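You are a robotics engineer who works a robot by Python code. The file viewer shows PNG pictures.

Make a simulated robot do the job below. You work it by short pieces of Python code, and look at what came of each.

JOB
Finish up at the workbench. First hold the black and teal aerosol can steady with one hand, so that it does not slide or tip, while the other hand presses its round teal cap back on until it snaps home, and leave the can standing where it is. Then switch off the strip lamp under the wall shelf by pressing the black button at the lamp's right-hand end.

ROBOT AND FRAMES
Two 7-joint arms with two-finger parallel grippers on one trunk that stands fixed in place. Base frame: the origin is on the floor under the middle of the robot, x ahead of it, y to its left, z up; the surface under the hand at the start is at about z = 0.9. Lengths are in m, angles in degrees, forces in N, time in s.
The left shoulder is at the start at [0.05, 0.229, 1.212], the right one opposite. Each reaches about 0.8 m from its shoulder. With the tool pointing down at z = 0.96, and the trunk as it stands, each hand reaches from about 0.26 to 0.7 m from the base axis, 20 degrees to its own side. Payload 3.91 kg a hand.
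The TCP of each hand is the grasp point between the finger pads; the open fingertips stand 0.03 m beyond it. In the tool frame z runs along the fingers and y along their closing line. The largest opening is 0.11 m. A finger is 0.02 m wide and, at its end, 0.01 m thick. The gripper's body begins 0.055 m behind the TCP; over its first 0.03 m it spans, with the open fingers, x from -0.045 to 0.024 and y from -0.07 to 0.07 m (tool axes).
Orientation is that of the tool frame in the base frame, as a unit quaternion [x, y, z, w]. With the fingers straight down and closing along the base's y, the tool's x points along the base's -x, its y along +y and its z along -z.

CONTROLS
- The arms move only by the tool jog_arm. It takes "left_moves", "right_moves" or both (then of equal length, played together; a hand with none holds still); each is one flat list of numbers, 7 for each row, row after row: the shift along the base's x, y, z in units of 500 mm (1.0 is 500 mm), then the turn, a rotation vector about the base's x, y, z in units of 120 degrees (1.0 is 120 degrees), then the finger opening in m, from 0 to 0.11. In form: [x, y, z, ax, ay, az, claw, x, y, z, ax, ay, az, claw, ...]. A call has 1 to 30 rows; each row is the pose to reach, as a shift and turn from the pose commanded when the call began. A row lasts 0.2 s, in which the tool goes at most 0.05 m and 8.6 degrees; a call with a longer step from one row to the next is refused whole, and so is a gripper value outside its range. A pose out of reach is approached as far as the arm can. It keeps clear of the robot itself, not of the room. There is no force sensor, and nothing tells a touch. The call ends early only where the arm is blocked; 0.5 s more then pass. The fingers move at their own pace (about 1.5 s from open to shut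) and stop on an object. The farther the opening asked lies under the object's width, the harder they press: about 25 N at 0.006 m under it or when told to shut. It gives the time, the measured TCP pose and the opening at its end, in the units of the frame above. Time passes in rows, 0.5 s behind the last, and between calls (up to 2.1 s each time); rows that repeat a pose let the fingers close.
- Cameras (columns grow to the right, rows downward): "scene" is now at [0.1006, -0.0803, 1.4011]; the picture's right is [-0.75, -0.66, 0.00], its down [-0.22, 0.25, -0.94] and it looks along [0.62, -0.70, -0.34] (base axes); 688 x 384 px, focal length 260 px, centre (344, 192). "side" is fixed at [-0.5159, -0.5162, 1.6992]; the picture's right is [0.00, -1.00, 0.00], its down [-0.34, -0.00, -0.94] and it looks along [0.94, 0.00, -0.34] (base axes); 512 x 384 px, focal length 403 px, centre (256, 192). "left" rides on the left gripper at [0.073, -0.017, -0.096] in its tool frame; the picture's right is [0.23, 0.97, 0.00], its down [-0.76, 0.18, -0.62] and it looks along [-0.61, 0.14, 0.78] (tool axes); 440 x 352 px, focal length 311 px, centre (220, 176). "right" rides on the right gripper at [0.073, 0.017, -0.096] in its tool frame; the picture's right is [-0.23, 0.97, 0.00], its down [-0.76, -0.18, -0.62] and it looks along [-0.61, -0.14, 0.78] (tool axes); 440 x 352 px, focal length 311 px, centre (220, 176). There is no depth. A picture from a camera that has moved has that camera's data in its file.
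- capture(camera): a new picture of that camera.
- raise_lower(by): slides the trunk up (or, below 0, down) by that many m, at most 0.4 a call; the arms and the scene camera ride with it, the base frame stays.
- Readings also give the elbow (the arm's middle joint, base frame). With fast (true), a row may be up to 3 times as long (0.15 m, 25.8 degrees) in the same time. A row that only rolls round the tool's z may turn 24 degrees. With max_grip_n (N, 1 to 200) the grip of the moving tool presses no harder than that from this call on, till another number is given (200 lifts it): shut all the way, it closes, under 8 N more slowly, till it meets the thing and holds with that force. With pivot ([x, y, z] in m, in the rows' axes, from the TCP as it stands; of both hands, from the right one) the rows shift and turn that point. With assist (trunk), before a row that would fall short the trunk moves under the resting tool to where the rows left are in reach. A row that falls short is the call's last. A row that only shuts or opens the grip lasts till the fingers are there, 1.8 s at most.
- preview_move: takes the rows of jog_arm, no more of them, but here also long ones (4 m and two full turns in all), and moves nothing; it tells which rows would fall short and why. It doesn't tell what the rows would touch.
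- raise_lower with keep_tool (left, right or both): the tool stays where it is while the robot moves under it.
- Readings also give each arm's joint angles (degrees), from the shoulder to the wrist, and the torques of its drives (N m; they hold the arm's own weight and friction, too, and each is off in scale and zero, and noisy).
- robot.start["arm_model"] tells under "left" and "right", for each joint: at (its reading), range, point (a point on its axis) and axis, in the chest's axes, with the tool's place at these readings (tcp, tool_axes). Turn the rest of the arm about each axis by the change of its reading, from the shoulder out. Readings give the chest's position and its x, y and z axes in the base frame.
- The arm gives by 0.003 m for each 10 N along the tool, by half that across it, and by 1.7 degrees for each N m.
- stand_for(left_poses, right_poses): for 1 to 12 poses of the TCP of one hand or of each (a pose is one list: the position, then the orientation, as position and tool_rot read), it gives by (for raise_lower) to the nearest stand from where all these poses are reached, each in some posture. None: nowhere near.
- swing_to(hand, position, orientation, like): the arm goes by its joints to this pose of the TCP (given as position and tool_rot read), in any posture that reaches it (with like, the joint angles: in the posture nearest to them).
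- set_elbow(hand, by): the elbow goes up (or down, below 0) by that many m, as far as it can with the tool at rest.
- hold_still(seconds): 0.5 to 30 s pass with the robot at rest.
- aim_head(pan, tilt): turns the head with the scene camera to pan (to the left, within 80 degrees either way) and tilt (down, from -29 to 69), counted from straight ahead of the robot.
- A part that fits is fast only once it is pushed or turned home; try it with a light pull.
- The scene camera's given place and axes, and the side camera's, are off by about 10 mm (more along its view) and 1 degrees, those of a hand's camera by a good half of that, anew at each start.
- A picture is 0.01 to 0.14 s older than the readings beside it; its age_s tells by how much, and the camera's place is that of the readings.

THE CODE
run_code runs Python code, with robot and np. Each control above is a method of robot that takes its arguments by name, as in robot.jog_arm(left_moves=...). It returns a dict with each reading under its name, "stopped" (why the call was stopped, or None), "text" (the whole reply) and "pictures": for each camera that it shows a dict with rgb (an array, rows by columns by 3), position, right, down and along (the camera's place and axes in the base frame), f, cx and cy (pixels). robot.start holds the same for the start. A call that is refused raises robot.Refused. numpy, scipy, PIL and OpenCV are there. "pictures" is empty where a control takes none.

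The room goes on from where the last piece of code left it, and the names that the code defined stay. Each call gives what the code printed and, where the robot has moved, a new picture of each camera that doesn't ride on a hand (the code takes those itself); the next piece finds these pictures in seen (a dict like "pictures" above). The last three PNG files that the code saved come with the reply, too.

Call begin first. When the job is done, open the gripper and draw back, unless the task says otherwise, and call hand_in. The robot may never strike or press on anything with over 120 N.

Request:
begin()

```text
The code runs in /workdir/runs/start0.
time_s: 0.0
left_position: [0.3869, 0.2292, 1.4537]
left_tool_rot: [0.0, 1.0, 0.0, 0.001]
left_grip_width: 0.1101
left_joint angles: [166.6, 17.4, -146.7, 60.6, -24.2, 115.2, -160.0]
left_joint torques: [7.55, -1.47, 2.49, -3.45, 0.02, -0.03, 0.0]
left_elbow: [0.1354, 0.3129, 1.4965]
right_position: [0.3861, -0.2288, 1.4536]
right_tool_rot: [0.0, 1.0, 0.0, 0.0]
right_grip_width: 0.1101
right_joint angles: [166.6, 17.5, -146.5, 60.6, -24.3, 115.2, -159.9]
right_joint torques: [10.21, -1.15, 1.49, -4.95, 0.02, -0.02, -0.13]
right_elbow: [0.1373, -0.3123, 1.5004]
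trunk travel left (down, up): [-0.432, 0.071]
chest position: [0.0006, -0.0002, 1.2109]
chest axes: [[1.0, 0.0, 0.0], [0.0, 1.0, 0.0], [0.0, 0.0, 1.0]]
head pan, tilt: [-48.4, 19.8]
at 0 s; pictures: scene, side
```

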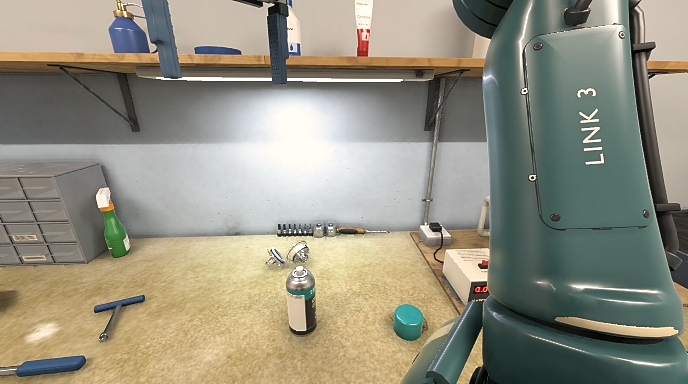

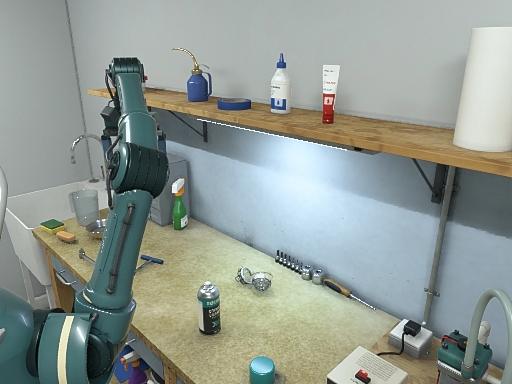

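```python
import json, numpy as np
from PIL import Image
def show(d, depth=0):
    for k,v in d.items():
        if k=='pictures':
            for c,p in v.items():
                print(c,{kk:(vv if kk!='rgb' else vv.shape) for kk,vv in p.items()})
        else: print(k, v)
show(robot.start)
def save(p,name,box=None,s=3):
    im=Image.fromarray(np.asarray(p['rgb']).astype(np.uint8))
    if box: im=im.crop(box)
    im=im.resize((im.width*s,im.height*s),Image.LANCZOS)
    im.save(name)
P0=robot.start['pictures']
save(P0['scene'],'a.png',(200,200,520,384),4)
save(P0['side'],'b.png',(150,220,450,384),4)
save(P0['scene'],'c.png',(320,30,520,150),6)
```

```text
stopped None
text time_s: 0.0
left_position: [0.3869, 0.2292, 1.4537]
left_tool_rot: [0.0, 1.0, 0.0, 0.001]
left_grip_width: 0.1101
left_joint angles: [166.6, 17.4, -146.7, 60.6, -24.2, 115.2, -160.0]
left_joint torques: [7.55, -1.47, 2.49, -3.45, 0.02, -0.03, 0.0]
left_elbow: [0.1354, 0.3129, 1.4965]
right_position: [0.3861, -0.2288, 1.4536]
right_tool_rot: [0.0, 1.0, 0.0, 0.0]
right_grip_width: 0.1101
right_joint angles: [166.6, 17.5, -146.5, 60.6, -24.3, 115.2, -159.9]
right_joint torques: [10.21, -1.15, 1.49, -4.95, 0.02, -0.02, -0.13]
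right_elbow: [0.1373, -0.3123, 1.5004]
trunk travel left (down, up): [-0.432, 0.071]
chest position: [0.0006, -0.0002, 1.2109]
chest axes: [[1.0, 0.0, 0.0], [0.0, 1.0, 0.0], [0.0, 0.0, 1.0]]
head pan, tilt: [-48.4, 19.8]
time_s 0.0
left_position [0.3869, 0.2292, 1.4537]
left_tool_rot [0.0, 1.0, 0.0, 0.001]
left_grip_width 0.1101
left_joint angles [166.6, 17.4, -146.7, 60.6, -24.2, 115.2, -160.0]
left_joint torques [7.55, -1.47, 2.49, -3.45, 0.02, -0.03, 0.0]
left_elbow [0.1354, 0.3129, 1.4965]
right_position [0.3861, -0.2288, 1.4536]
right_tool_rot [0.0, 1.0, 0.0, 0.0]
right_grip_width 0.1101
right_joint angles [166.6, 17.5, -146.5, 60.6, -24.3, 115.2, -159.9]
right_joint torques [10.21, -1.15, 1.49, -4.95, 0.02, -0.02, -0.13]
right_elbow [0.1373, -0.3123, 1.5004]
trunk travel left (down, up) [-0.432, 0.071]
chest position [0.0006, -0.0002, 1.2109]
chest axes [[1.0, 0.0, 0.0], [0.0, 1.0, 0.0], [0.0, 0.0, 1.0]]
head pan, tilt [-48.4, 19.8]
scene {'position': array([ 0.1006, -0.0803,  1.4011]), 'right': array([-0.7479, -0.6638,  0.    ]), 'down': array([-0.2246,  0.253 , -0.941 ]), 'along': array([ 0.6247, -0.7038, -0.3383]), 'f': 259.7, 'cx': 344.0, 'cy': 192.0, 'age_s': 0.098, 'rgb': (384, 688, 3)}
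right {'position': array([ 0.314 , -0.2112,  1.5473]), 'right': array([0.226 , 0.9741, 0.    ]), 'down': array([ 0.761 , -0.1766,  0.6243]), 'along': array([ 0.6081, -0.1411, -0.7813]), 'f': 310.6, 'cx': 220.0, 'cy': 176.0, 'age_s': 0.077, 'rgb': (352, 440, 3)}
left {'position': array([0.3137, 0.2127, 1.5479]), 'right': array([-2.278e-01,  9.737e-01, -4.000e-04]), 'down': array([0.7604, 0.1782, 0.6245]), 'along': array([ 0.6081,  0.1419, -0.7811]), 'f': 310.6, 'cx': 220.0, 'cy': 176.0, 'age_s': 0.068, 'rgb': (352, 440, 3)}
side {'position': array([-0.5159, -0.5162,  1.6992]), 'right': array([ 7.e-04, -1.e+00,  0.e+00]), 'down': array([-3.422e-01, -2.000e-04, -9.396e-01]), 'along': array([ 9.396e-01,  6.000e-04, -3.422e-01]), 'f': 403.4, 'cx': 256.0, 'cy': 192.0, 'age_s': 0.081, 'rgb': (384, 512, 3)}
arm_model {'left': {'at': [166.58, 17.44, -146.68, 60.61, -24.23, 115.16, -160.0], 'range': [[-66.0, 170.0], [-23.0, 147.0], [-147.0, 147.0], [2.0, 144.0], [-164.0, 164.0], [-115.0, 115.0], [-172.0, 172.0]], 'point': [[0.05, 0.1646, 0.0], [0.05, 0.229, 0.0], [0.0706, 0.2569, 0.0863], [0.1356, 0.3114, 0.287], [0.2128, 0.2921, 0.3444], [0.3862, 0.229, 0.4313], [0.3862, 0.229, 0.3763]], 'axis': [[0.0, -1.0, 0.0], [-0.9727, 0.0, 0.232], [-0.2214, -0.2998, -0.928], [0.4762, 0.7972, -0.3711], [-0.8501, 0.3095, -0.4261], [0.342, 0.9397, 0.0002], [-0.001, 0.0002, 1.0]], 'slides': [False, False, False, False, False, False, False], 'tcp': [0.3864, 0.2289, 0.2413], 'tool_axes': [[-1.0, -0.0001, -0.001], [-0.0001, 1.0, -0.0002], [0.001, -0.0002, -1.0]]}, 'right': {'at': [166.58, 17.52, -146.54, 60.63, -24.34, 115.16, -159.89], 'range': [[-66.0, 170.0], [-23.0, 147.0], [-147.0, 147.0], [2.0, 144.0], [-164.0, 164.0], [-115.0, 115.0], [-172.0, 172.0]], 'point': [[0.05, -0.1646, 0.0], [0.05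, -0.229, 0.0], [0.0706, -0.257, 0.0863], [0.1356, -0.3118, 0.2869], [0.2126, -0.2924, 0.3444], [0.3859, -0.2291, 0.4315], [0.386, -0.2291, 0.3765]], 'axis': [[0.0, -1.0, 0.0], [0.9727, 0.0, -0.232], [0.2213, -0.3011, 0.9276], [-0.478, 0.7956, 0.3723], [0.8493, 0.3105, 0.427], [-0.3432, 0.9393, -0.0005], [0.002, 0.0003, -1.0]], 'slides': [False, False, False, False, False, False, False], 'tcp': [0.3863, -0.229, 0.2415], 'tool_axes': [[-1.0, 0.0006, -0.002], [0.0006, 1.0, 0.0003], [0.002, 0.0003, -1.0]]}}
at 0 s; pictures: a.png, b.png, c.png
```

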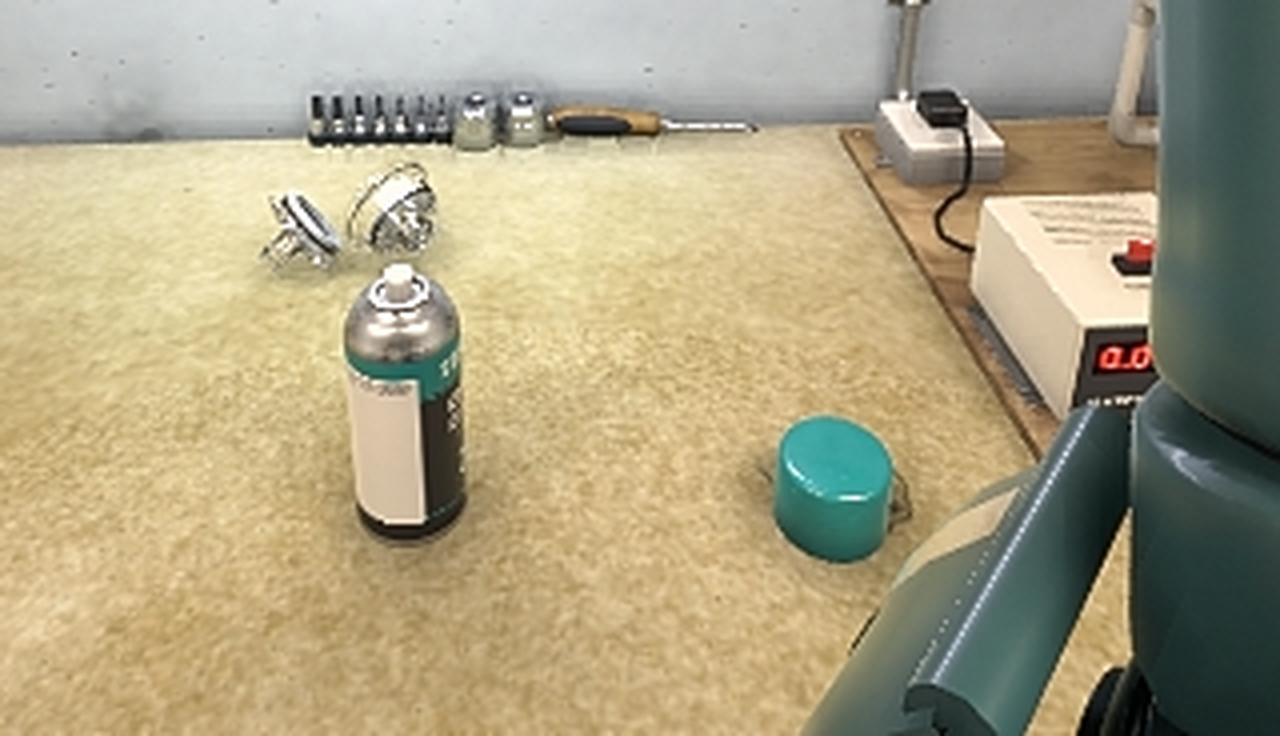

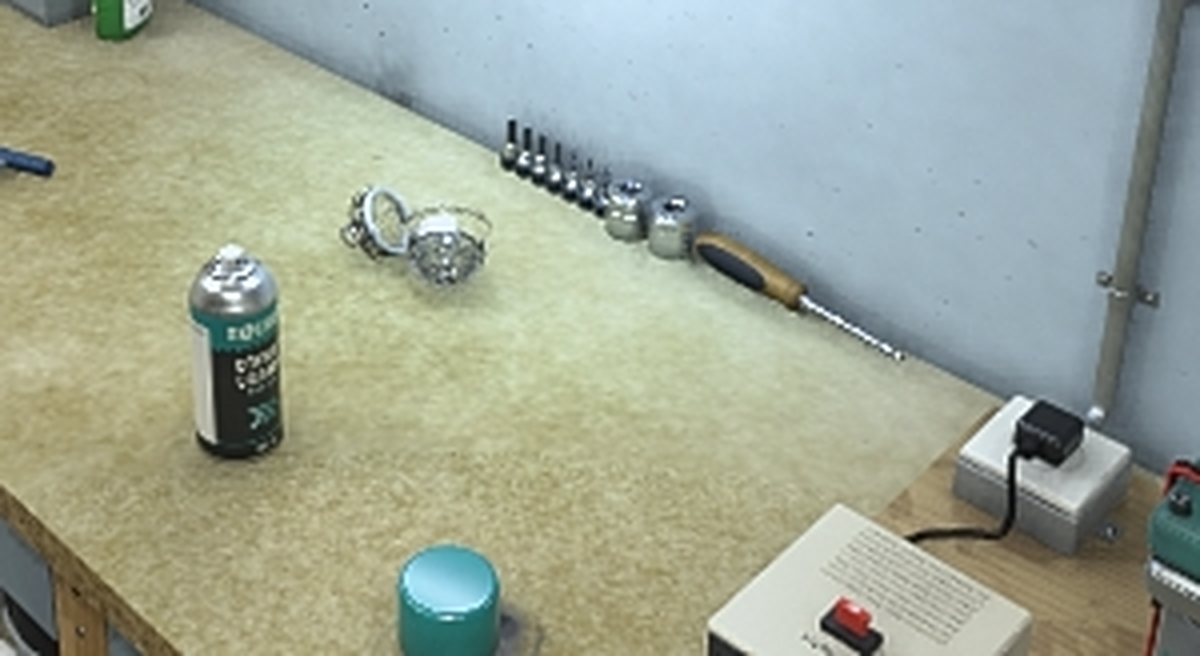

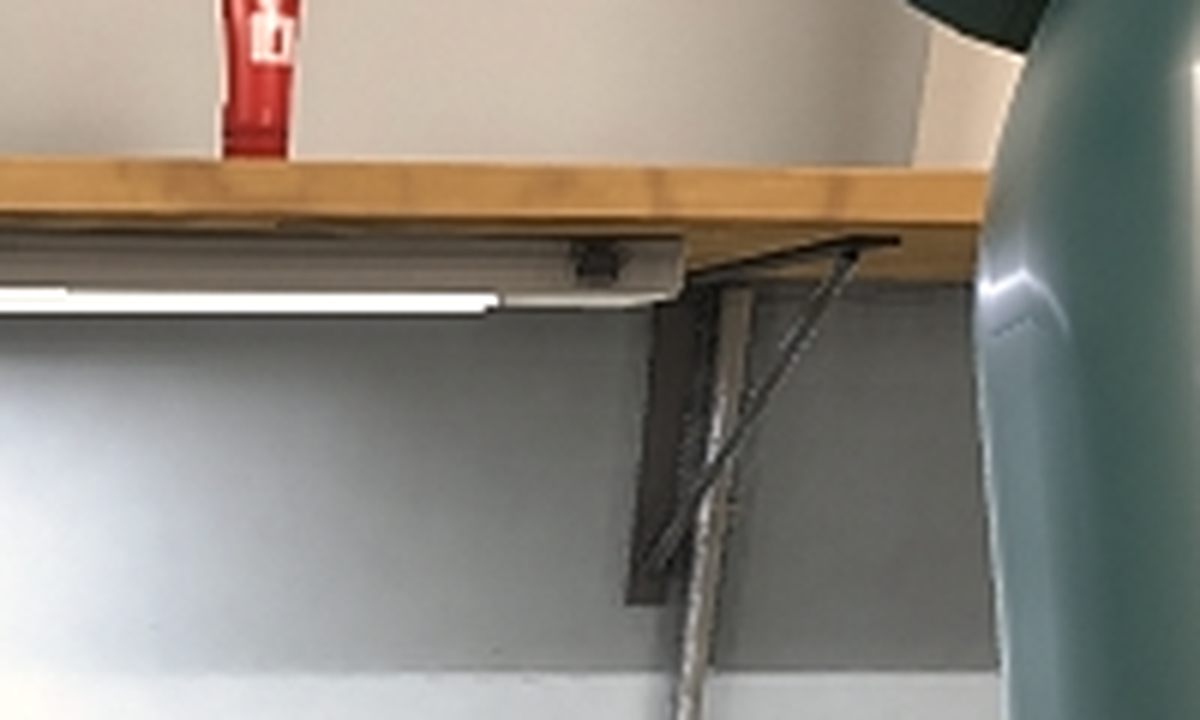

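```python
np.set_printoptions(precision=4,suppress=True)
def ray(p,u,v):
    d=np.array(p['along'])+np.array(p['right'])*(u-p['cx'])/p['f']+np.array(p['down'])*(v-p['cy'])/p['f']
    return np.array(p['position']),d/np.linalg.norm(d)
def tri(obs):
    A=np.zeros((3,3));b=np.zeros(3)
    rs=[ray(*o) for o in obs]
    for o,d in rs:
        M=np.eye(3)-np.outer(d,d);A+=M;b+=M@o
    x=np.linalg.solve(A,b)
    return x,[round(float(np.linalg.norm(np.cross(x-o,d))),4) for o,d in rs]
def onz(p,u,v,z):
    o,d=ray(p,u,v);return o+d*(z-o[2])/d[2]
def proj(p,x):
    d=np.array(x)-p['position'];z=d@p['along']
    return np.array([p['cx']+p['f']*(d@p['right'])/z,p['cy']+p['f']*(d@p['down'])/z])
sc,sd=P0['scene'],P0['side']
print('nozzle',tri([(sc,200+398/4,200+272/4),(sd,150+232/4,220+250/4)]))
print('cap top',tri([(sc,200+836/4,200+457/4),(sd,150+450/4,220+580/4)]))
print('screwdriver tip',tri([(sc,200+757/4,200+128/4),(sd,150+905/4,220+357/4)]))
print('red sw',tri([(sc,200+1140/4,200+250/4),(sd,150+850/4,220+610/4)]))
print('tube base',tri([(sc,362.5,56),(sd,328,123)]))
print('lamp tube end',tri([(sc,403,80),(sd,361,151)]))
print('spray',tri([(sc,119,255),(sd,180,229)]))
print('can base',onz(sc,200+412/4,200+510/4,.9),onz(sd,150+240/4,220+438/4,.9))
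print('bench edge', onz(sd,150,220+490/4,.9),onz(sd,150+180/4,384,.9))
print('wall', onz(sd,150+190/4,220,.9),onz(sd,150+1000/4,220+395/4,.9), onz(sc,200,236,.9),onz(sc,410,231.5,.9))
save(P0['left'],'a.png',None,2);save(P0['right'],'b.png',None,2);save(P0['side'],'c.png',None,3)
```

```text
nozzle (array([ 0.4945, -0.3759,  1.0505]), [0.0009, 0.0009])
cap top (array([ 0.3004, -0.5321,  0.9315]), [0.0004, 0.0004])
screwdriver tip (array([ 0.588 , -0.9071,  0.89  ]), [0.0008, 0.0008])
red sw (array([ 0.2082, -0.7587,  0.9968]), [0.0003, 0.0003])
tube base (array([ 0.5888, -0.7105,  1.5048]), [0.0067, 0.0067])
lamp tube end (array([ 0.5026, -0.7861,  1.4461]), [0.0047, 0.0047])
spray (array([ 1.2685, -0.1449,  0.8576]), [0.0002, 0.0002])
can base [ 0.4786 -0.3625  0.9   ] [ 0.4768 -0.378   0.9   ]
bench edge [ 0.4206 -0.2124  0.9   ] [ 0.2704 -0.3626  0.9   ]
wall [ 1.2804 -0.2306  0.9   ] [ 0.5277 -0.9631  0.9   ] [ 1.1087 -0.3752  0.9   ] [ 0.5174 -0.9484  0.9   ]
at 0 s; pictures: a.png, b.png, c.png
```

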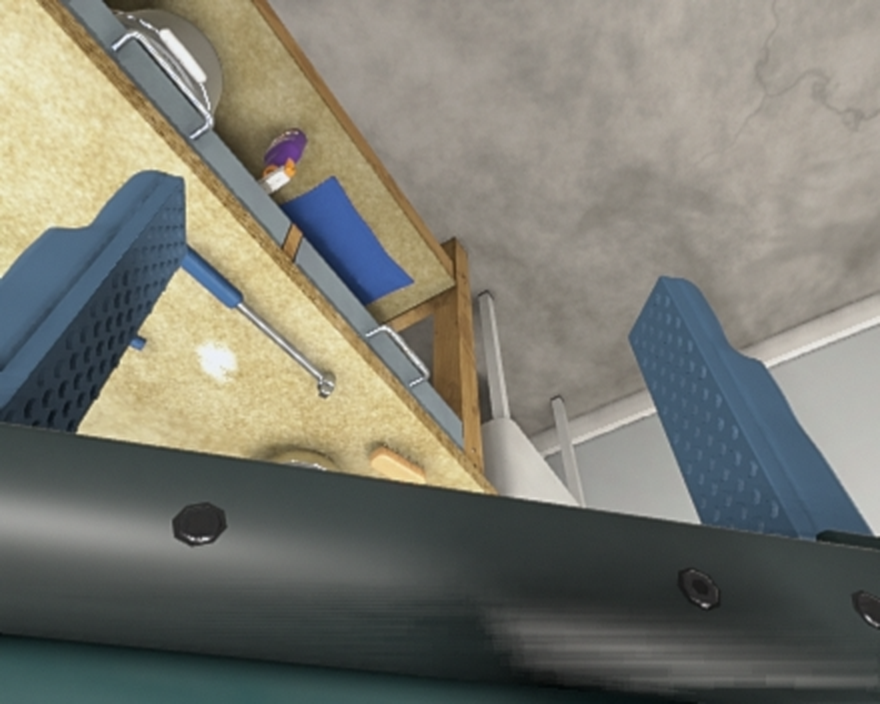

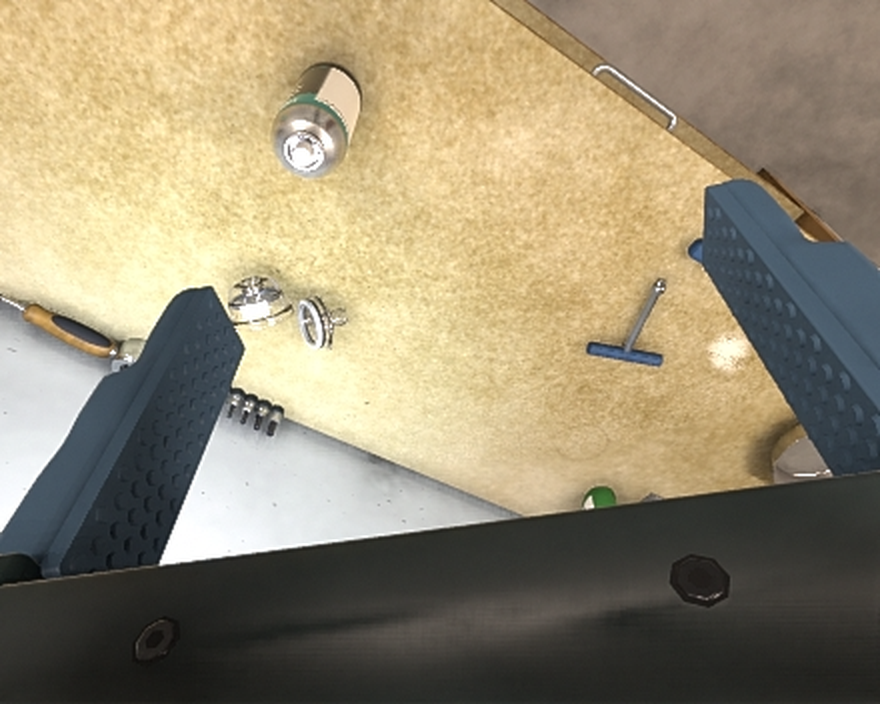

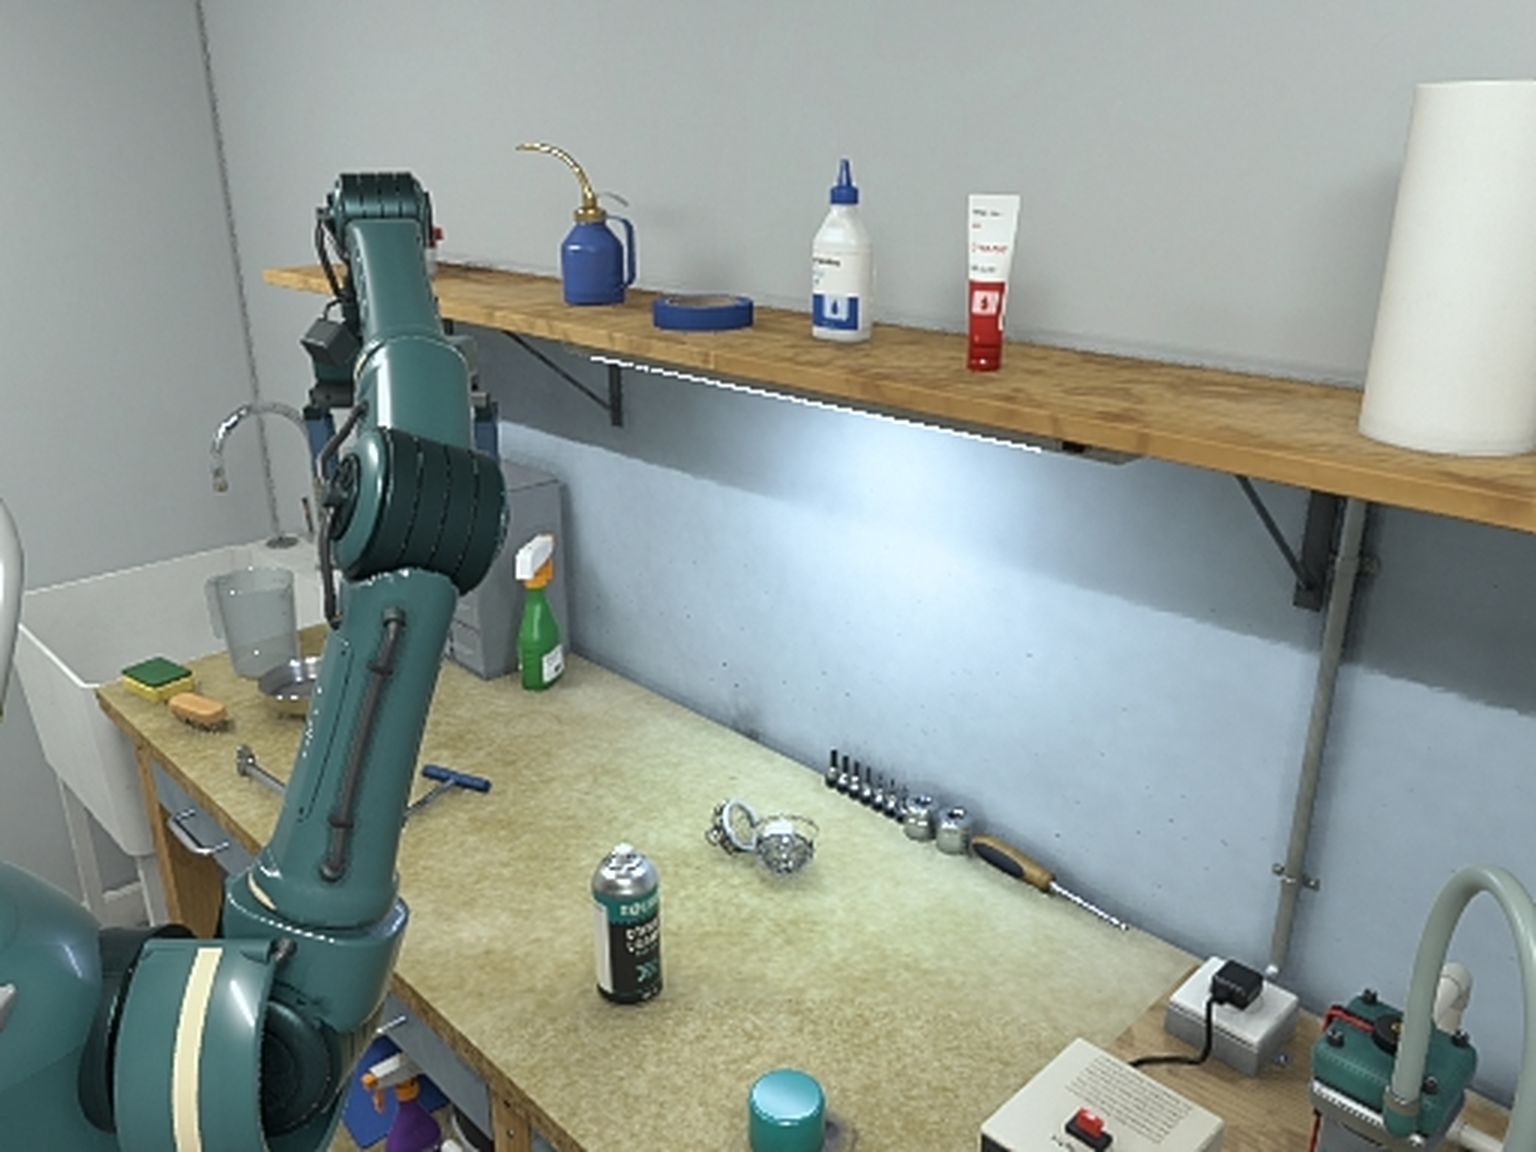

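```python
from scipy.spatial.transform import Rotation as Rot, Slerp
import cv2
last=dict(robot.start)
cmd={h:[np.array(last[h+'_position'],float),Rot.from_quat(last[h+'_tool_rot']),0.11] for h in('left','right')}
def Rz_tool(zdir,xhint):
    z=np.array(zdir,float);z/=np.linalg.norm(z)
    x=np.array(xhint,float);x=x-z*(x@z);x/=np.linalg.norm(x)
    return Rot.from_matrix(np.c_[x,np.cross(z,x),z])
def down(yaw): return Rot.from_euler('z',yaw,degrees=True)*Rot.from_quat([0,1,0,0])
def horiz(yaw,pitch):
    a,b=np.radians([yaw,pitch])
    return Rz_tool([np.cos(a)*np.cos(b),np.sin(a)*np.cos(b),-np.sin(b)],[0,0,1])
def rep(r,h=None):
    global last
    if 'left_position' in r: last=r
    print('t',r.get('time_s'),'stopped',r.get('stopped'))
    for k in ([h] if h else ['left','right']):
        print(k,'pos',r[k+'_position'],'rot',r[k+'_tool_rot'],'w',r[k+'_grip_width'],'\n   q',r[k+'_joint angles'],'tq',r[k+'_joint torques'],'elb',r[k+'_elbow'])
def mkrows(h,p,R,w,step=0.03,astep=6,hold=0):
    p0,R0,w0=cmd[h]
    p=np.array(p,float);d=p-p0;rv=(R*R0.inv()).as_rotvec(degrees=True)
    n=int(max(1,np.ceil(np.linalg.norm(d)/step),np.ceil(np.linalg.norm(rv)/astep)))
    rows=[list(d*i/n/0.5)+list(rv*i/n/120)+[w] for i in range(1,n+1)]
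    return rows+[rows[-1]]*hold
def flat(rows): return [float(x) for r in rows for x in r]
def prev(h,p,R):
    rows=mkrows(h,p,R,cmd[h][2],0.05,8.5)
    r=robot.preview_move(**{h+'_moves':flat(rows)});print(r['text']);return r
def pose(p,R): return [float(x) for x in p]+[float(x) for x in R.as_quat()]
can=np.array([0.485,-0.37]);cap=np.array([0.30,-0.532])
for pitch in (10,20,30):
  for yaw in(-45,-54,-65):
    r=robot.stand_for(left_poses=[pose([*can,0.96],horiz(yaw,pitch))]);print(yaw,pitch,r['text'])
r=robot.stand_for(right_poses=[pose([*can,1.05],down(-20)),pose([*can,1.15],down(-20)),pose([*cap,0.93],down(-45))]);print(r['text'])
prev('right',[0.36,-0.40,1.25],down(-45))
```

```text
-45 10 by: None
-54 10 by: None
-65 10 by: -0.2
-45 20 by: None
-54 20 by: None
-65 20 by: None
-45 30 by: None
-54 30 by: None
-65 30 by: None
by: 0.0
every row is in reach
at 0 s; pictures: scene, side
```

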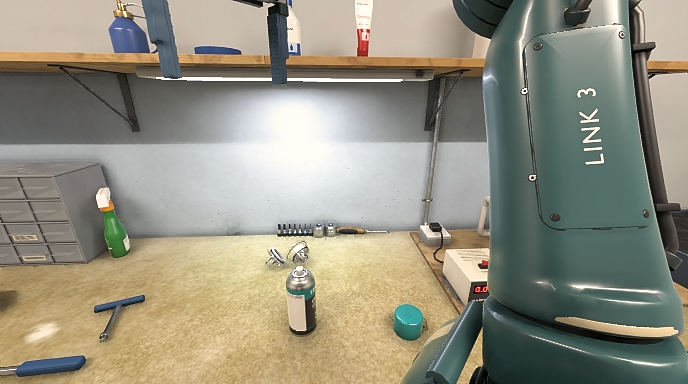

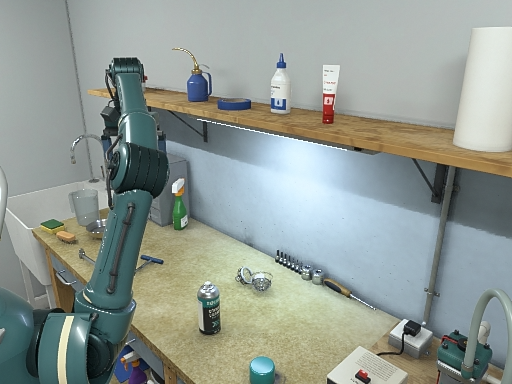

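```python
from scipy.optimize import least_squares
AM=robot.start['arm_model']
def fk(h,q,cz=1.211,full=False):
    m=AM[h];R=np.eye(3);t=np.zeros(3);pts=[]
    for i in range(7):
        a=np.array(m['axis'][i]);a=a/np.linalg.norm(a);p=np.array(m['point'][i])
        pts.append(R@p+t+[0,0,cz])
        Ri=Rot.from_rotvec(a*np.radians(q[i]-m['at'][i])).as_matrix()
        t=R@(p-Ri@p)+t;R=R@Ri
    P=R@np.array(m['tcp'])+t+[0,0,cz];Rt=R@np.array(m['tool_axes']).T
    return (P,Rot.from_matrix(Rt),np.array(pts)) if full else (P,Rot.from_matrix(Rt))
def ik(h,p,R,cz,q0,reg=0):
    lo,hi=np.array(AM[h]['range']).T
    q0=np.clip(q0,lo+1,hi-1)
    def f(q):
        P,Rt=fk(h,q,cz);return np.r_[(P-p)*10,(Rt*R.inv()).as_rotvec(),reg*(q-q0)]
    s=least_squares(f,q0,bounds=(lo,hi),max_nfev=60)
    return s.x,np.linalg.norm(s.fun[:6])
for z in (0.955,0.975):
 for pitch in (0,5,10,15,20):
  out=[]
  for yaw in(-55,-60,-65,-70,-75,-80,-85,-90):
    r=robot.stand_for(left_poses=[pose([*can,z],horiz(yaw,pitch))]);out.append((yaw,r.get('by')))
  print(z,pitch,out)
```

```text
0.955 0 [(-55, None), (-60, -0.2), (-65, -0.2), (-70, -0.2), (-75, -0.2), (-80, -0.2), (-85, None), (-90, None)]
0.955 5 [(-55, None), (-60, -0.2), (-65, -0.2), (-70, -0.2), (-75, -0.2), (-80, -0.2), (-85, None), (-90, None)]
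0.955 10 [(-55, None), (-60, None), (-65, -0.2), (-70, -0.2), (-75, -0.2), (-80, -0.2), (-85, None), (-90, None)]
0.955 15 [(-55, None), (-60, None), (-65, None), (-70, -0.2), (-75, -0.2), (-80, None), (-85, None), (-90, None)]
0.955 20 [(-55, None), (-60, None), (-65, None), (-70, None), (-75, None), (-80, None), (-85, None), (-90, None)]
0.975 0 [(-55, None), (-60, -0.2), (-65, -0.2), (-70, -0.2), (-75, -0.2), (-80, -0.2), (-85, None), (-90, None)]
0.975 5 [(-55, None), (-60, -0.2), (-65, -0.2), (-70, -0.2), (-75, -0.2), (-80, -0.2), (-85, None), (-90, None)]
0.975 10 [(-55, None), (-60, None), (-65, -0.2), (-70, -0.2), (-75, -0.2), (-80, -0.2), (-85, None), (-90, None)]
0.975 15 [(-55, None), (-60, None), (-65, None), (-70, -0.2), (-75, -0.2), (-80, None), (-85, None), (-90, None)]
0.975 20 [(-55, None), (-60, None), (-65, None), (-70, None), (-75, None), (-80, None), (-85, None), (-90, None)]
at 0 s; pictures: scene, side
```

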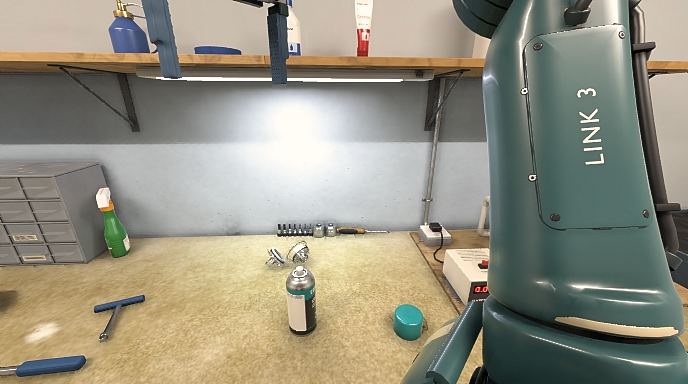

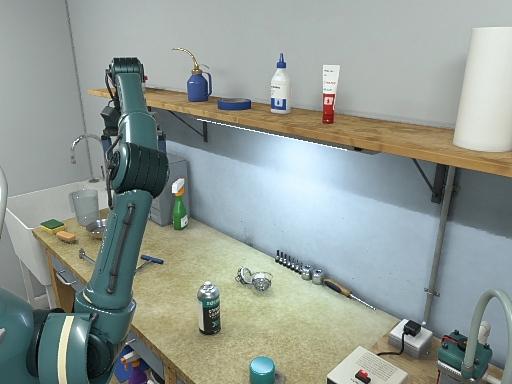

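```python
def go(h,p,R=None,w=None,step=0.04,astep=7,hold=0,quiet=False,**kw):
    if R is None:R=cmd[h][1]
    if w is None:w=cmd[h][2]
    p=np.array(p,float)
    rows=mkrows(h,p,R,w,step,astep,hold)
    assert len(rows)<=30,len(rows)
    r=robot.jog_arm(**{h+'_moves':flat(rows)},**kw)
    cmd[h]=[p,R,w]
    global last; last=r
    err=np.array(r[h+'_position'])-p;ae=(Rot.from_quat(r[h+'_tool_rot'])*R.inv()).as_rotvec(degrees=True)
    if not quiet: rep(r,h)
    print('  err mm',err*1000,'deg',ae,'stopped',r['stopped'],'chest',r['chest position'][2])
    if r['stopped'] or np.linalg.norm(err)>0.01: print(r['text'])
    return r
shots={}
def cap_(c,name=None):
    r=robot.capture(camera=c);p=r['pictures'][c]
    if c in('left','right'):
        p['tp']=np.array(last[c+'_position']);p['tR']=Rot.from_quat(last[c+'_tool_rot'])
    if name: shots[name]=p
    return p
r=go('right',[0.36,-0.40,1.25],down(-45))
p=cap_('right','r1');save(p,'a.png',None,2);print({k:v for k,v in p.items() if k!='rgb'})
for cz in (1.01,1.05,1.1):
  for yaw,pitch in((-70,10),(-65,10),(-70,15)):
    q,e=ik('left',np.r_[can,0.965],horiz(yaw,pitch),cz,np.array([90,-20,0,20,0,0,0.]))
    print(cz,yaw,pitch,q.round(0),round(e,4),fk('left',q,cz,True)[2][3])
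```

```text
t 1.9 stopped None
right pos [0.3595, -0.4004, 1.2504] rot [0.384, 0.923, -0.001, -0.001] w 0.1101 
   q [154.7, 70.3, -124.8, 100.5, -65.4, 113.1, -105.9] tq [9.31, -6.51, 4.11, -2.26, 0.05, 0.09, -0.19] elb [0.1122, -0.5131, 1.3171]
  err mm [-0.5 -0.4  0.4] deg [-0.062   0.1498 -0.178 ] stopped None chest 1.211
{'position': array([ 0.32  , -0.3344,  1.3457]), 'right': array([ 0.8513,  0.5247, -0.0007]), 'down': array([ 0.4111, -0.666 ,  0.6225]), 'along': array([ 0.3262, -0.5302, -0.7826]), 'f': 310.6, 'cx': 220.0, 'cy': 176.0, 'age_s': 0.081, 'tp': array([ 0.3595, -0.4004,  1.2504]), 'tR': Rotation.from_matrix(array([[-0.7049,  0.7093, -0.0026],
                            [ 0.7093,  0.7049, -0.0011],
                            [ 0.0011, -0.0026, -1.    ]]))}
1.01 -70 10 [  82.  -23.  -81.   53. -122.   16.   19.] 0.0 [0.3256 0.09   0.975 ]
1.01 -65 10 [  87.  -23.  -89.   56. -146.   17.   54.] 0.0 [0.3274 0.0898 0.9982]
1.01 -70 15 [  90.  -23.  -90.   53. -110.   16.   21.] 0.0146 [0.3275 0.0895 1.0124]
1.05 -70 10 [  83.  -23.  -91.   52. -132.    9.   36.] 0.0 [0.3257 0.0906 1.0137]
1.05 -65 10 [  82.  -23.  -90.   55. -155.   15.   58.] 0.0065 [0.3246 0.0895 1.0098]
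1.05 -70 15 [  84.  -23.  -90.   52. -117.   14.   22.] 0.0199 [0.3262 0.0895 1.0225]
1.1 -70 10 [  75.  -23.  -90.   50. -139.    6.   35.] 0.0258 [0.3175 0.0895 1.0261]
1.1 -65 10 [  74.  -23.  -90.   53.   13.  -12. -118.] 0.0357 [0.3167 0.0895 1.0232]
1.1 -70 15 [  77.  -23.  -90.   51. -124.   11.   22.] 0.0456 [0.3201 0.0895 1.036 ]
at 2 s; pictures: scene, side, a.png
```

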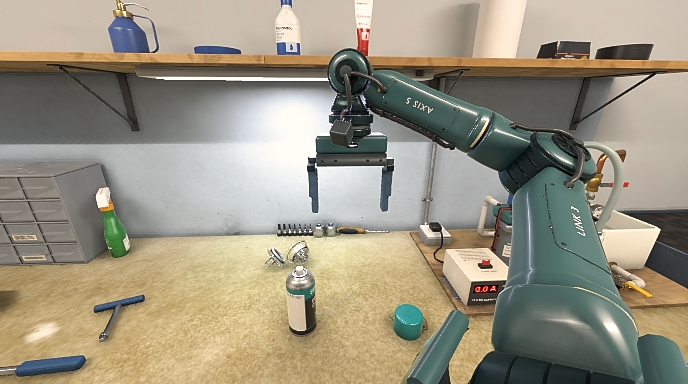

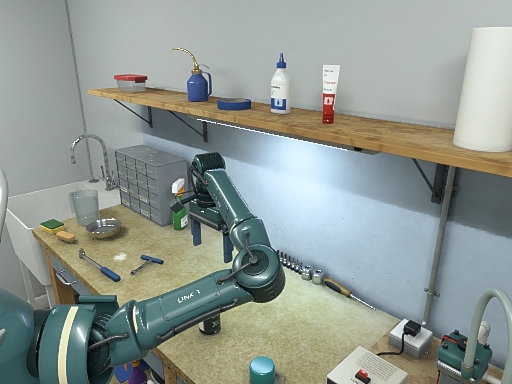

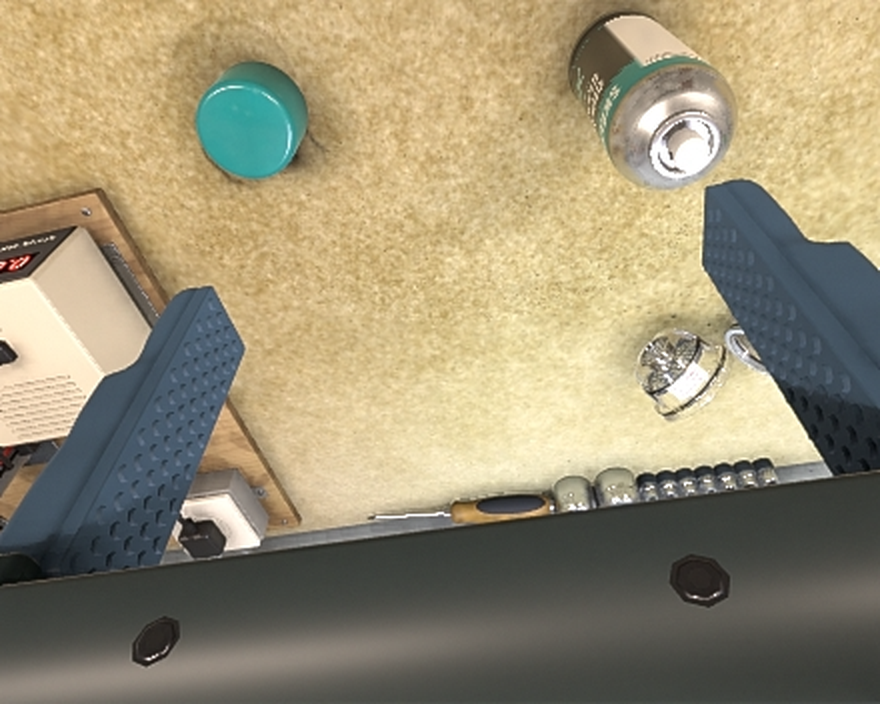

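```python
views=[('r2',[0.42,-0.33,1.15],-45),('r3',[0.42,-0.40,1.15],0),('r4',[0.27,-0.50,1.08],-20),('r5',[0.29,-0.47,1.08],-80)]
ims=[]
for n,pp,y in views:
    r=go('right',pp,down(y))
    if r['stopped']:break
    ims.append(cap_('right',n)['rgb'])
def grid(ims,name,s=2,cols=2):
    h,w=ims[0].shape[:2];rows=(len(ims)+cols-1)//cols
    G=np.zeros((h*rows,w*cols,3),np.uint8)
    for i,im in enumerate(ims):G[i//cols*h:(i//cols+1)*h,i%cols*w:(i%cols+1)*w]=im
    Image.fromarray(G).resize((int(w*cols*s),int(h*rows*s)),Image.LANCZOS).save(name)
grid(ims,'a.png')
```

```text
t 3.2 stopped None
right pos [0.419, -0.3317, 1.1486] rot [0.382, 0.924, -0.002, -0.001] w 0.1101 
   q [135.2, 62.5, -123.6, 105.0, -69.4, 92.9, -97.9] tq [13.03, -4.1, 3.98, -1.44, -0.08, -0.13, -0.06] elb [0.1679, -0.4967, 1.3172]
  err mm [-1.  -1.7 -1.4] deg [-0.1679  0.1936  0.0776] stopped None chest 1.2132
t 5.0 stopped None
right pos [0.42, -0.3981, 1.1507] rot [0.0, 1.0, 0.001, 0.002] w 0.1101 
   q [134.9, 69.7, -122.1, 99.1, -74.2, 97.9, -153.6] tq [10.64, -4.86, 4.36, -0.79, -0.13, 0.06, 0.01] elb [0.1436, -0.5121, 1.2909]
  err mm [0.  1.9 0.7] deg [ 0.1146 -0.2292  0.    ] stopped None chest 1.2116
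t 6.5 stopped None
right pos [0.2693, -0.5003, 1.0797] rot [0.176, 0.984, -0.002, 0.002] w 0.1101 
   q [125.3, 108.3, -105.9, 117.0, -91.7, 110.6, -149.9] tq [4.05, -5.27, 3.67, 0.75, 0.1, 0.21, -0.03] elb [-0.0127, -0.5289, 1.1623]
  err mm [-0.7 -0.3 -0.3] deg [-0.2656 -0.186  -0.2816] stopped None chest 1.2138
t 8.6 stopped None
right pos [0.2901, -0.4704, 1.0803] rot [0.644, 0.765, -0.002, 0.001] w 0.1101 
   q [112.0, 102.4, -97.0, 118.9, -87.3, 104.9, -82.8] tq [3.62, -3.3, 4.31, 0.77, 0.07, 0.07, -0.03] elb [0.0041, -0.5345, 1.1901]
  err mm [ 0.1 -0.4  0.3] deg [-0.2492  0.0595 -0.1834] stopped None chest 1.2121
at 9 s; pictures: scene, side, a.png
```

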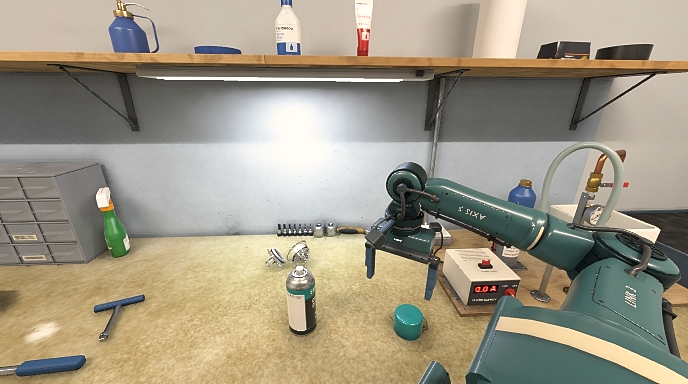

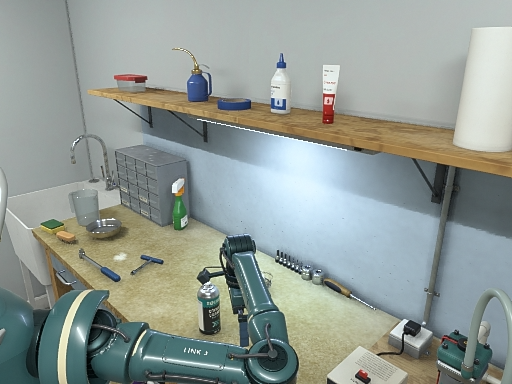

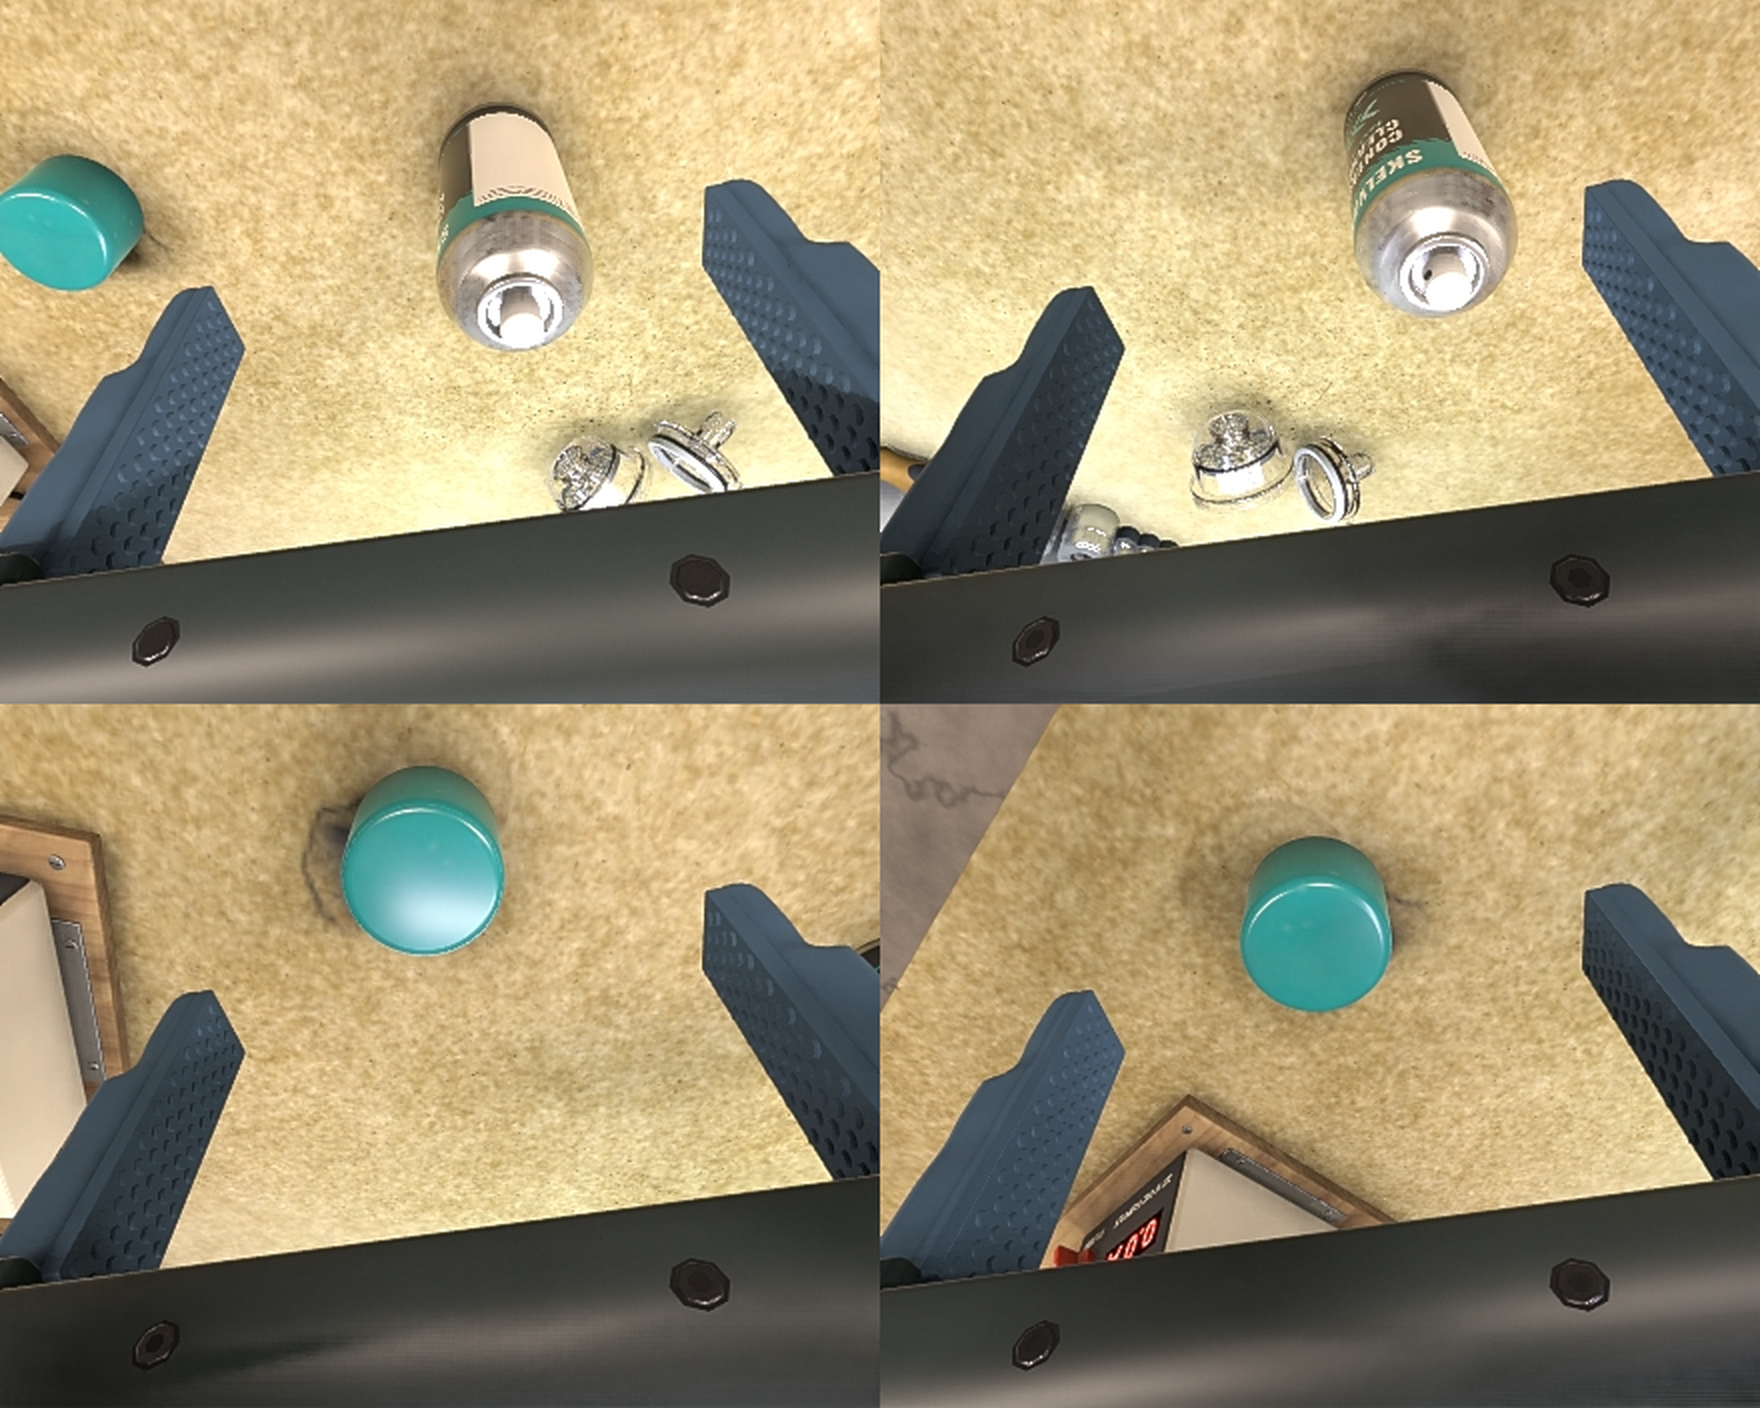

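```python
def mount(p):
    Rc=np.c_[p['right'],p['down'],p['along']];Rt=p['tR'].as_matrix()
    return Rt.T@(p['position']-p['tp']),Rt.T@Rc
for n in shots: 
    t,R=mount(shots[n]);print(n,t,Rot.from_matrix(R).as_rotvec(degrees=True))
def corr(p,x):
    Rc=np.c_[p['right'],p['down'],p['along']]
    Rt=p['tR'].as_matrix()
    Rn=Rc@Rot.from_rotvec(np.radians(x[3:6])).as_matrix()
    q=dict(p);q['position']=p['position']+Rt@(np.array(x[:3])/1000);q['right'],q['down'],q['along']=Rn.T
    return q
def onzv(p,uv,z):
    d=p['along']+np.outer((uv[:,0]-p['cx'])/p['f'],p['right'])+np.outer((uv[:,1]-p['cy'])/p['f'],p['down'])
    return p['position']+d*((z-p['position'][2])/d[:,2])[:,None]
def projv(p,X):
    d=np.atleast_2d(X)-p['position'];z=d@p['along']
    return np.c_[p['cx']+p['f']*(d@p['right'])/z,p['cy']+p['f']*(d@p['down'])/z]
# ortho images
X0,Y0,res=0.1,-0.85,0.001
gx,gy=np.meshgrid(np.arange(700)*res+X0,np.arange(800)*res+Y0)
def ortho(p,z):
    uv=projv(p,np.c_[gx.ravel(),gy.ravel(),np.full(gx.size,z)])-0.5
    im=cv2.remap(p['rgb'],uv[:,0].reshape(gx.shape).astype('f4'),uv[:,1].reshape(gx.shape).astype('f4'),cv2.INTER_CUBIC)
    hsv=cv2.cvtColor(im,cv2.COLOR_RGB2HSV)
    m=((hsv[...,0]>12)&(hsv[...,0]<35)&(hsv[...,1]>45)&(hsv[...,2]>120)).astype('u1')
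    m=cv2.morphologyEx(m,cv2.MORPH_CLOSE,np.ones((3,3)))
    g=cv2.cvtColor(im,cv2.COLOR_RGB2GRAY).astype('f4');g=cv2.GaussianBlur(g,(0,0),1.0)-cv2.GaussianBlur(g,(0,0),6)
    return g,m
def matches(pa,pb,z,S=18,H=20):
    ga,ma=ortho(pa,z);gb,mb=ortho(pb,z);out=[]
    m=cv2.erode(ma&mb,np.ones((2*H+5,2*H+5)))
    for i in range(H+S,800-H-S,20):
        for j in range(H+S,700-H-S,20):
            if not m[i,j]:continue
            c=cv2.matchTemplate(gb[i-H-S:i+H+S+1,j-H-S:j+H+S+1],ga[i-H:i+H+1,j-H:j+H+1],cv2.TM_CCOEFF_NORMED)
            a,b=np.unravel_index(c.argmax(),c.shape)
            if c[a,b]<0.55 or a in(0,2*S) or b in(0,2*S):continue
            da=0.5*(c[a-1,b]-c[a+1,b])/(c[a-1,b]-2*c[a,b]+c[a+1,b]);db=0.5*(c[a,b-1]-c[a,b+1])/(c[a,b-1]-2*c[a,b]+c[a,b+1])
            A=[X0+j*res,Y0+i*res,z];B=[X0+(j+b-S+db)*res,Y0+(i+a-S+da)*res,z]
            out.append(np.r_[projv(pa,A)[0],projv(pb,B)[0]])
    return np.array(out)
import itertools
names=['r1','r2','r3','r4','r5'];M={}
for a,b in itertools.combinations(names,2):
    m=matches(shots[a],shots[b],0.895);print(a,b,len(m))
    if len(m)>3:M[a,b]=m
def resid(x):
    r=[]
    for (a,b),m in M.items():
        r.append(((onzv(corr(shots[a],x),m[:,:2],x[6])-onzv(corr(shots[b],x),m[:,2:],x[6]))[:,:2]*1000).ravel())
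    return np.r_[np.concatenate(r),x[:3]/4,x[3:6]/0.5]
s=least_squares(resid,np.r_[np.zeros(6),0.9],loss='soft_l1',x_scale=[1,1,1,.1,.1,.1,.001]);xr=s.x
print(xr,np.median(abs(s.fun)),np.median(abs(resid(np.r_[np.zeros(6),0.9]))))
p=shots['r5']
for x in (np.zeros(6),xr):
    q=corr(p,x)
    print([ (proj(q,p['tp']+p['tR'].apply([a,b,0.03]))*2).round(0) for b in(-.055,.055) for a in(.01,-.01)])
```

```text
r1 [ 0.0748  0.0183 -0.0953] [-27.4835 -34.4463  98.8329]
r2 [ 0.0726  0.0176 -0.0943] [-27.4134 -34.6489  98.8303]
r3 [ 0.0717  0.0167 -0.0941] [-27.3837 -34.54    98.7729]
r4 [ 0.072   0.0178 -0.0957] [-27.3804 -34.3887  98.6492]
r5 [ 0.0728  0.0178 -0.0932] [-27.5481 -34.4153  98.7314]
r1 r2 141
r1 r3 106
r1 r4 148
r1 r5 76
r2 r3 89
r2 r4 89
r2 r5 21
r3 r4 68
r3 r5 4
r4 r5 57
[ 4.9807 -0.9059 -1.0135 -0.5695 -0.306  -0.1868  0.9063] 0.3244612082110021 1.5567772482314168
[array([195., 283.]), array([232., 349.]), array([681., 181.]), array([680., 263.])]
[array([213., 291.]), array([248., 354.]), array([688., 194.]), array([687., 272.])]
at 9 s; pictures: none, as the robot has not moved
```

```python
ms=[mount(shots[n]) for n in names]
mt0={'right':np.array([0.073,0.0175,-0.0953])};mR0={'right':Rot.from_matrix([m[1] for m in ms]).mean()}
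print(np.mean([m[0] for m in ms],0))
def basepose(p,h='right'):
    Rc=Rot.from_matrix(np.c_[p['right'],p['down'],p['along']]);R2=Rc*mR0[h].inv()
    R=Rot.concatenate([R2,p['tR']]).mean()
    t=(p['tp']+p['position']-R.apply(mt0[h]))/2
    if 'cp' in p: t=(2*t+p['cp'])/3
    return t,R
for n,pp in zip(names,[[0.36,-0.40,1.25]]+[v[1] for v in views]): shots[n]['cp']=np.array(pp)
def camat(t,R,x,h='right',p=None):
    Rn=(R*mR0[h]*Rot.from_rotvec(np.radians(x[3:6]))).as_matrix()
    q={'f':310.6,'cx':220.,'cy':176.,'position':t+R.apply(mt0[h]+np.array(x[:3])/1000)}
    q['right'],q['down'],q['along']=Rn.T
    if p is not None:q['rgb']=p['rgb']
    return q
def cam(p,x,d=np.zeros(6),h='right'):
    t,R=basepose(p,h)
    return camat(t+d[:3]/1000,Rot.from_rotvec(np.radians(d[3:]))*R,x,h,p)
tips=np.array([[213,287],[244,348],[705,187],[703,265]])/2
def resid(x):
    cs={n:cam(shots[n],x,x[9+6*i:15+6*i]) for i,n in enumerate(names)}
    r=[]
    for (a,b),m in M.items():
        r.append(((onzv(cs[a],m[:,:2],x[6])-onzv(cs[b],m[:,2:],x[6]))[:,:2]*1000/0.5).ravel())
    q=camat(np.zeros(3),Rot.identity(),x)
    T=np.array([[a,b,0.03+x[8]/1000] for b in(-.055,.055) for a in(.01+x[7]/1000,-.01-x[7]/1000)])
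    r.append(((projv(q,T)-tips)/0.7).ravel())
    d=x[9:].reshape(-1,6)
    return np.r_[np.concatenate(r),x[:3]/4,x[3:6]/0.5,x[7]/2,x[8]/1,(d[:,:3]/0.5).ravel(),(d[:,3:]/0.1).ravel()]
x0=np.r_[np.zeros(6),0.9,np.zeros(2+6*len(names))]
s=least_squares(resid,x0,loss='soft_l1',f_scale=2,x_scale='jac');xr=s.x
print(xr[:9],'\n',xr[9:].reshape(-1,6),np.median(abs(s.fun)));print(np.sqrt(np.diag(np.linalg.inv(s.jac.T@s.jac)))[:9])
print(s.fun[-(8+8+30):-38]*0.7)
CS={n:cam(shots[n],xr,xr[9+6*i:15+6*i]) for i,n in enumerate(names)}
print('nozzle',tri([(CS['r1'],688/2,153/2),(CS['r2'],523/2,327/2),(CS['r3'],(1449-880)/2,289/2)]))
print('cap',tri([(CS['r1'],248/2,132/2),(CS['r2'],55/2,240/2),(CS['r4'],423/2,(880-704)/2),(CS['r5'],(1316-880)/2,(946-704)/2)]))
```

```text
[ 0.0728  0.0176 -0.0945]
[ 0.9899 -3.1252  3.7522 -0.2717 -0.1027 -0.4196  0.8998 -0.6416 -0.2282] 
 [[ 0.3042  0.1794 -0.4687  0.044  -0.0415 -0.0534]
 [-0.0807  0.0186 -0.223  -0.0453  0.1569 -0.0179]
 [-0.45   -0.3141  0.1725 -0.0044 -0.0153 -0.2046]
 [-0.6678 -0.398  -0.1182 -0.0057 -0.0356  0.0311]
 [ 1.1519  0.5386  0.7295  0.0103 -0.0532  0.6455]] 0.06162908578477566
[0.2976 0.3059 1.0575 0.0682 0.1013 0.1056 0.0013 0.1921 0.9868]
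[-0.0809 -0.0238  1.1     0.3253 -0.1312  0.5541 -0.6895 -0.0665]
nozzle (array([ 0.4734, -0.3686,  1.0564]), [0.0011, 0.0005, 0.0006])
cap (array([ 0.284 , -0.5231,  0.9387]), [0.0007, 0.0002, 0.0005, 0.0002])
at 9 s; pictures: none, as the robot has not moved
```

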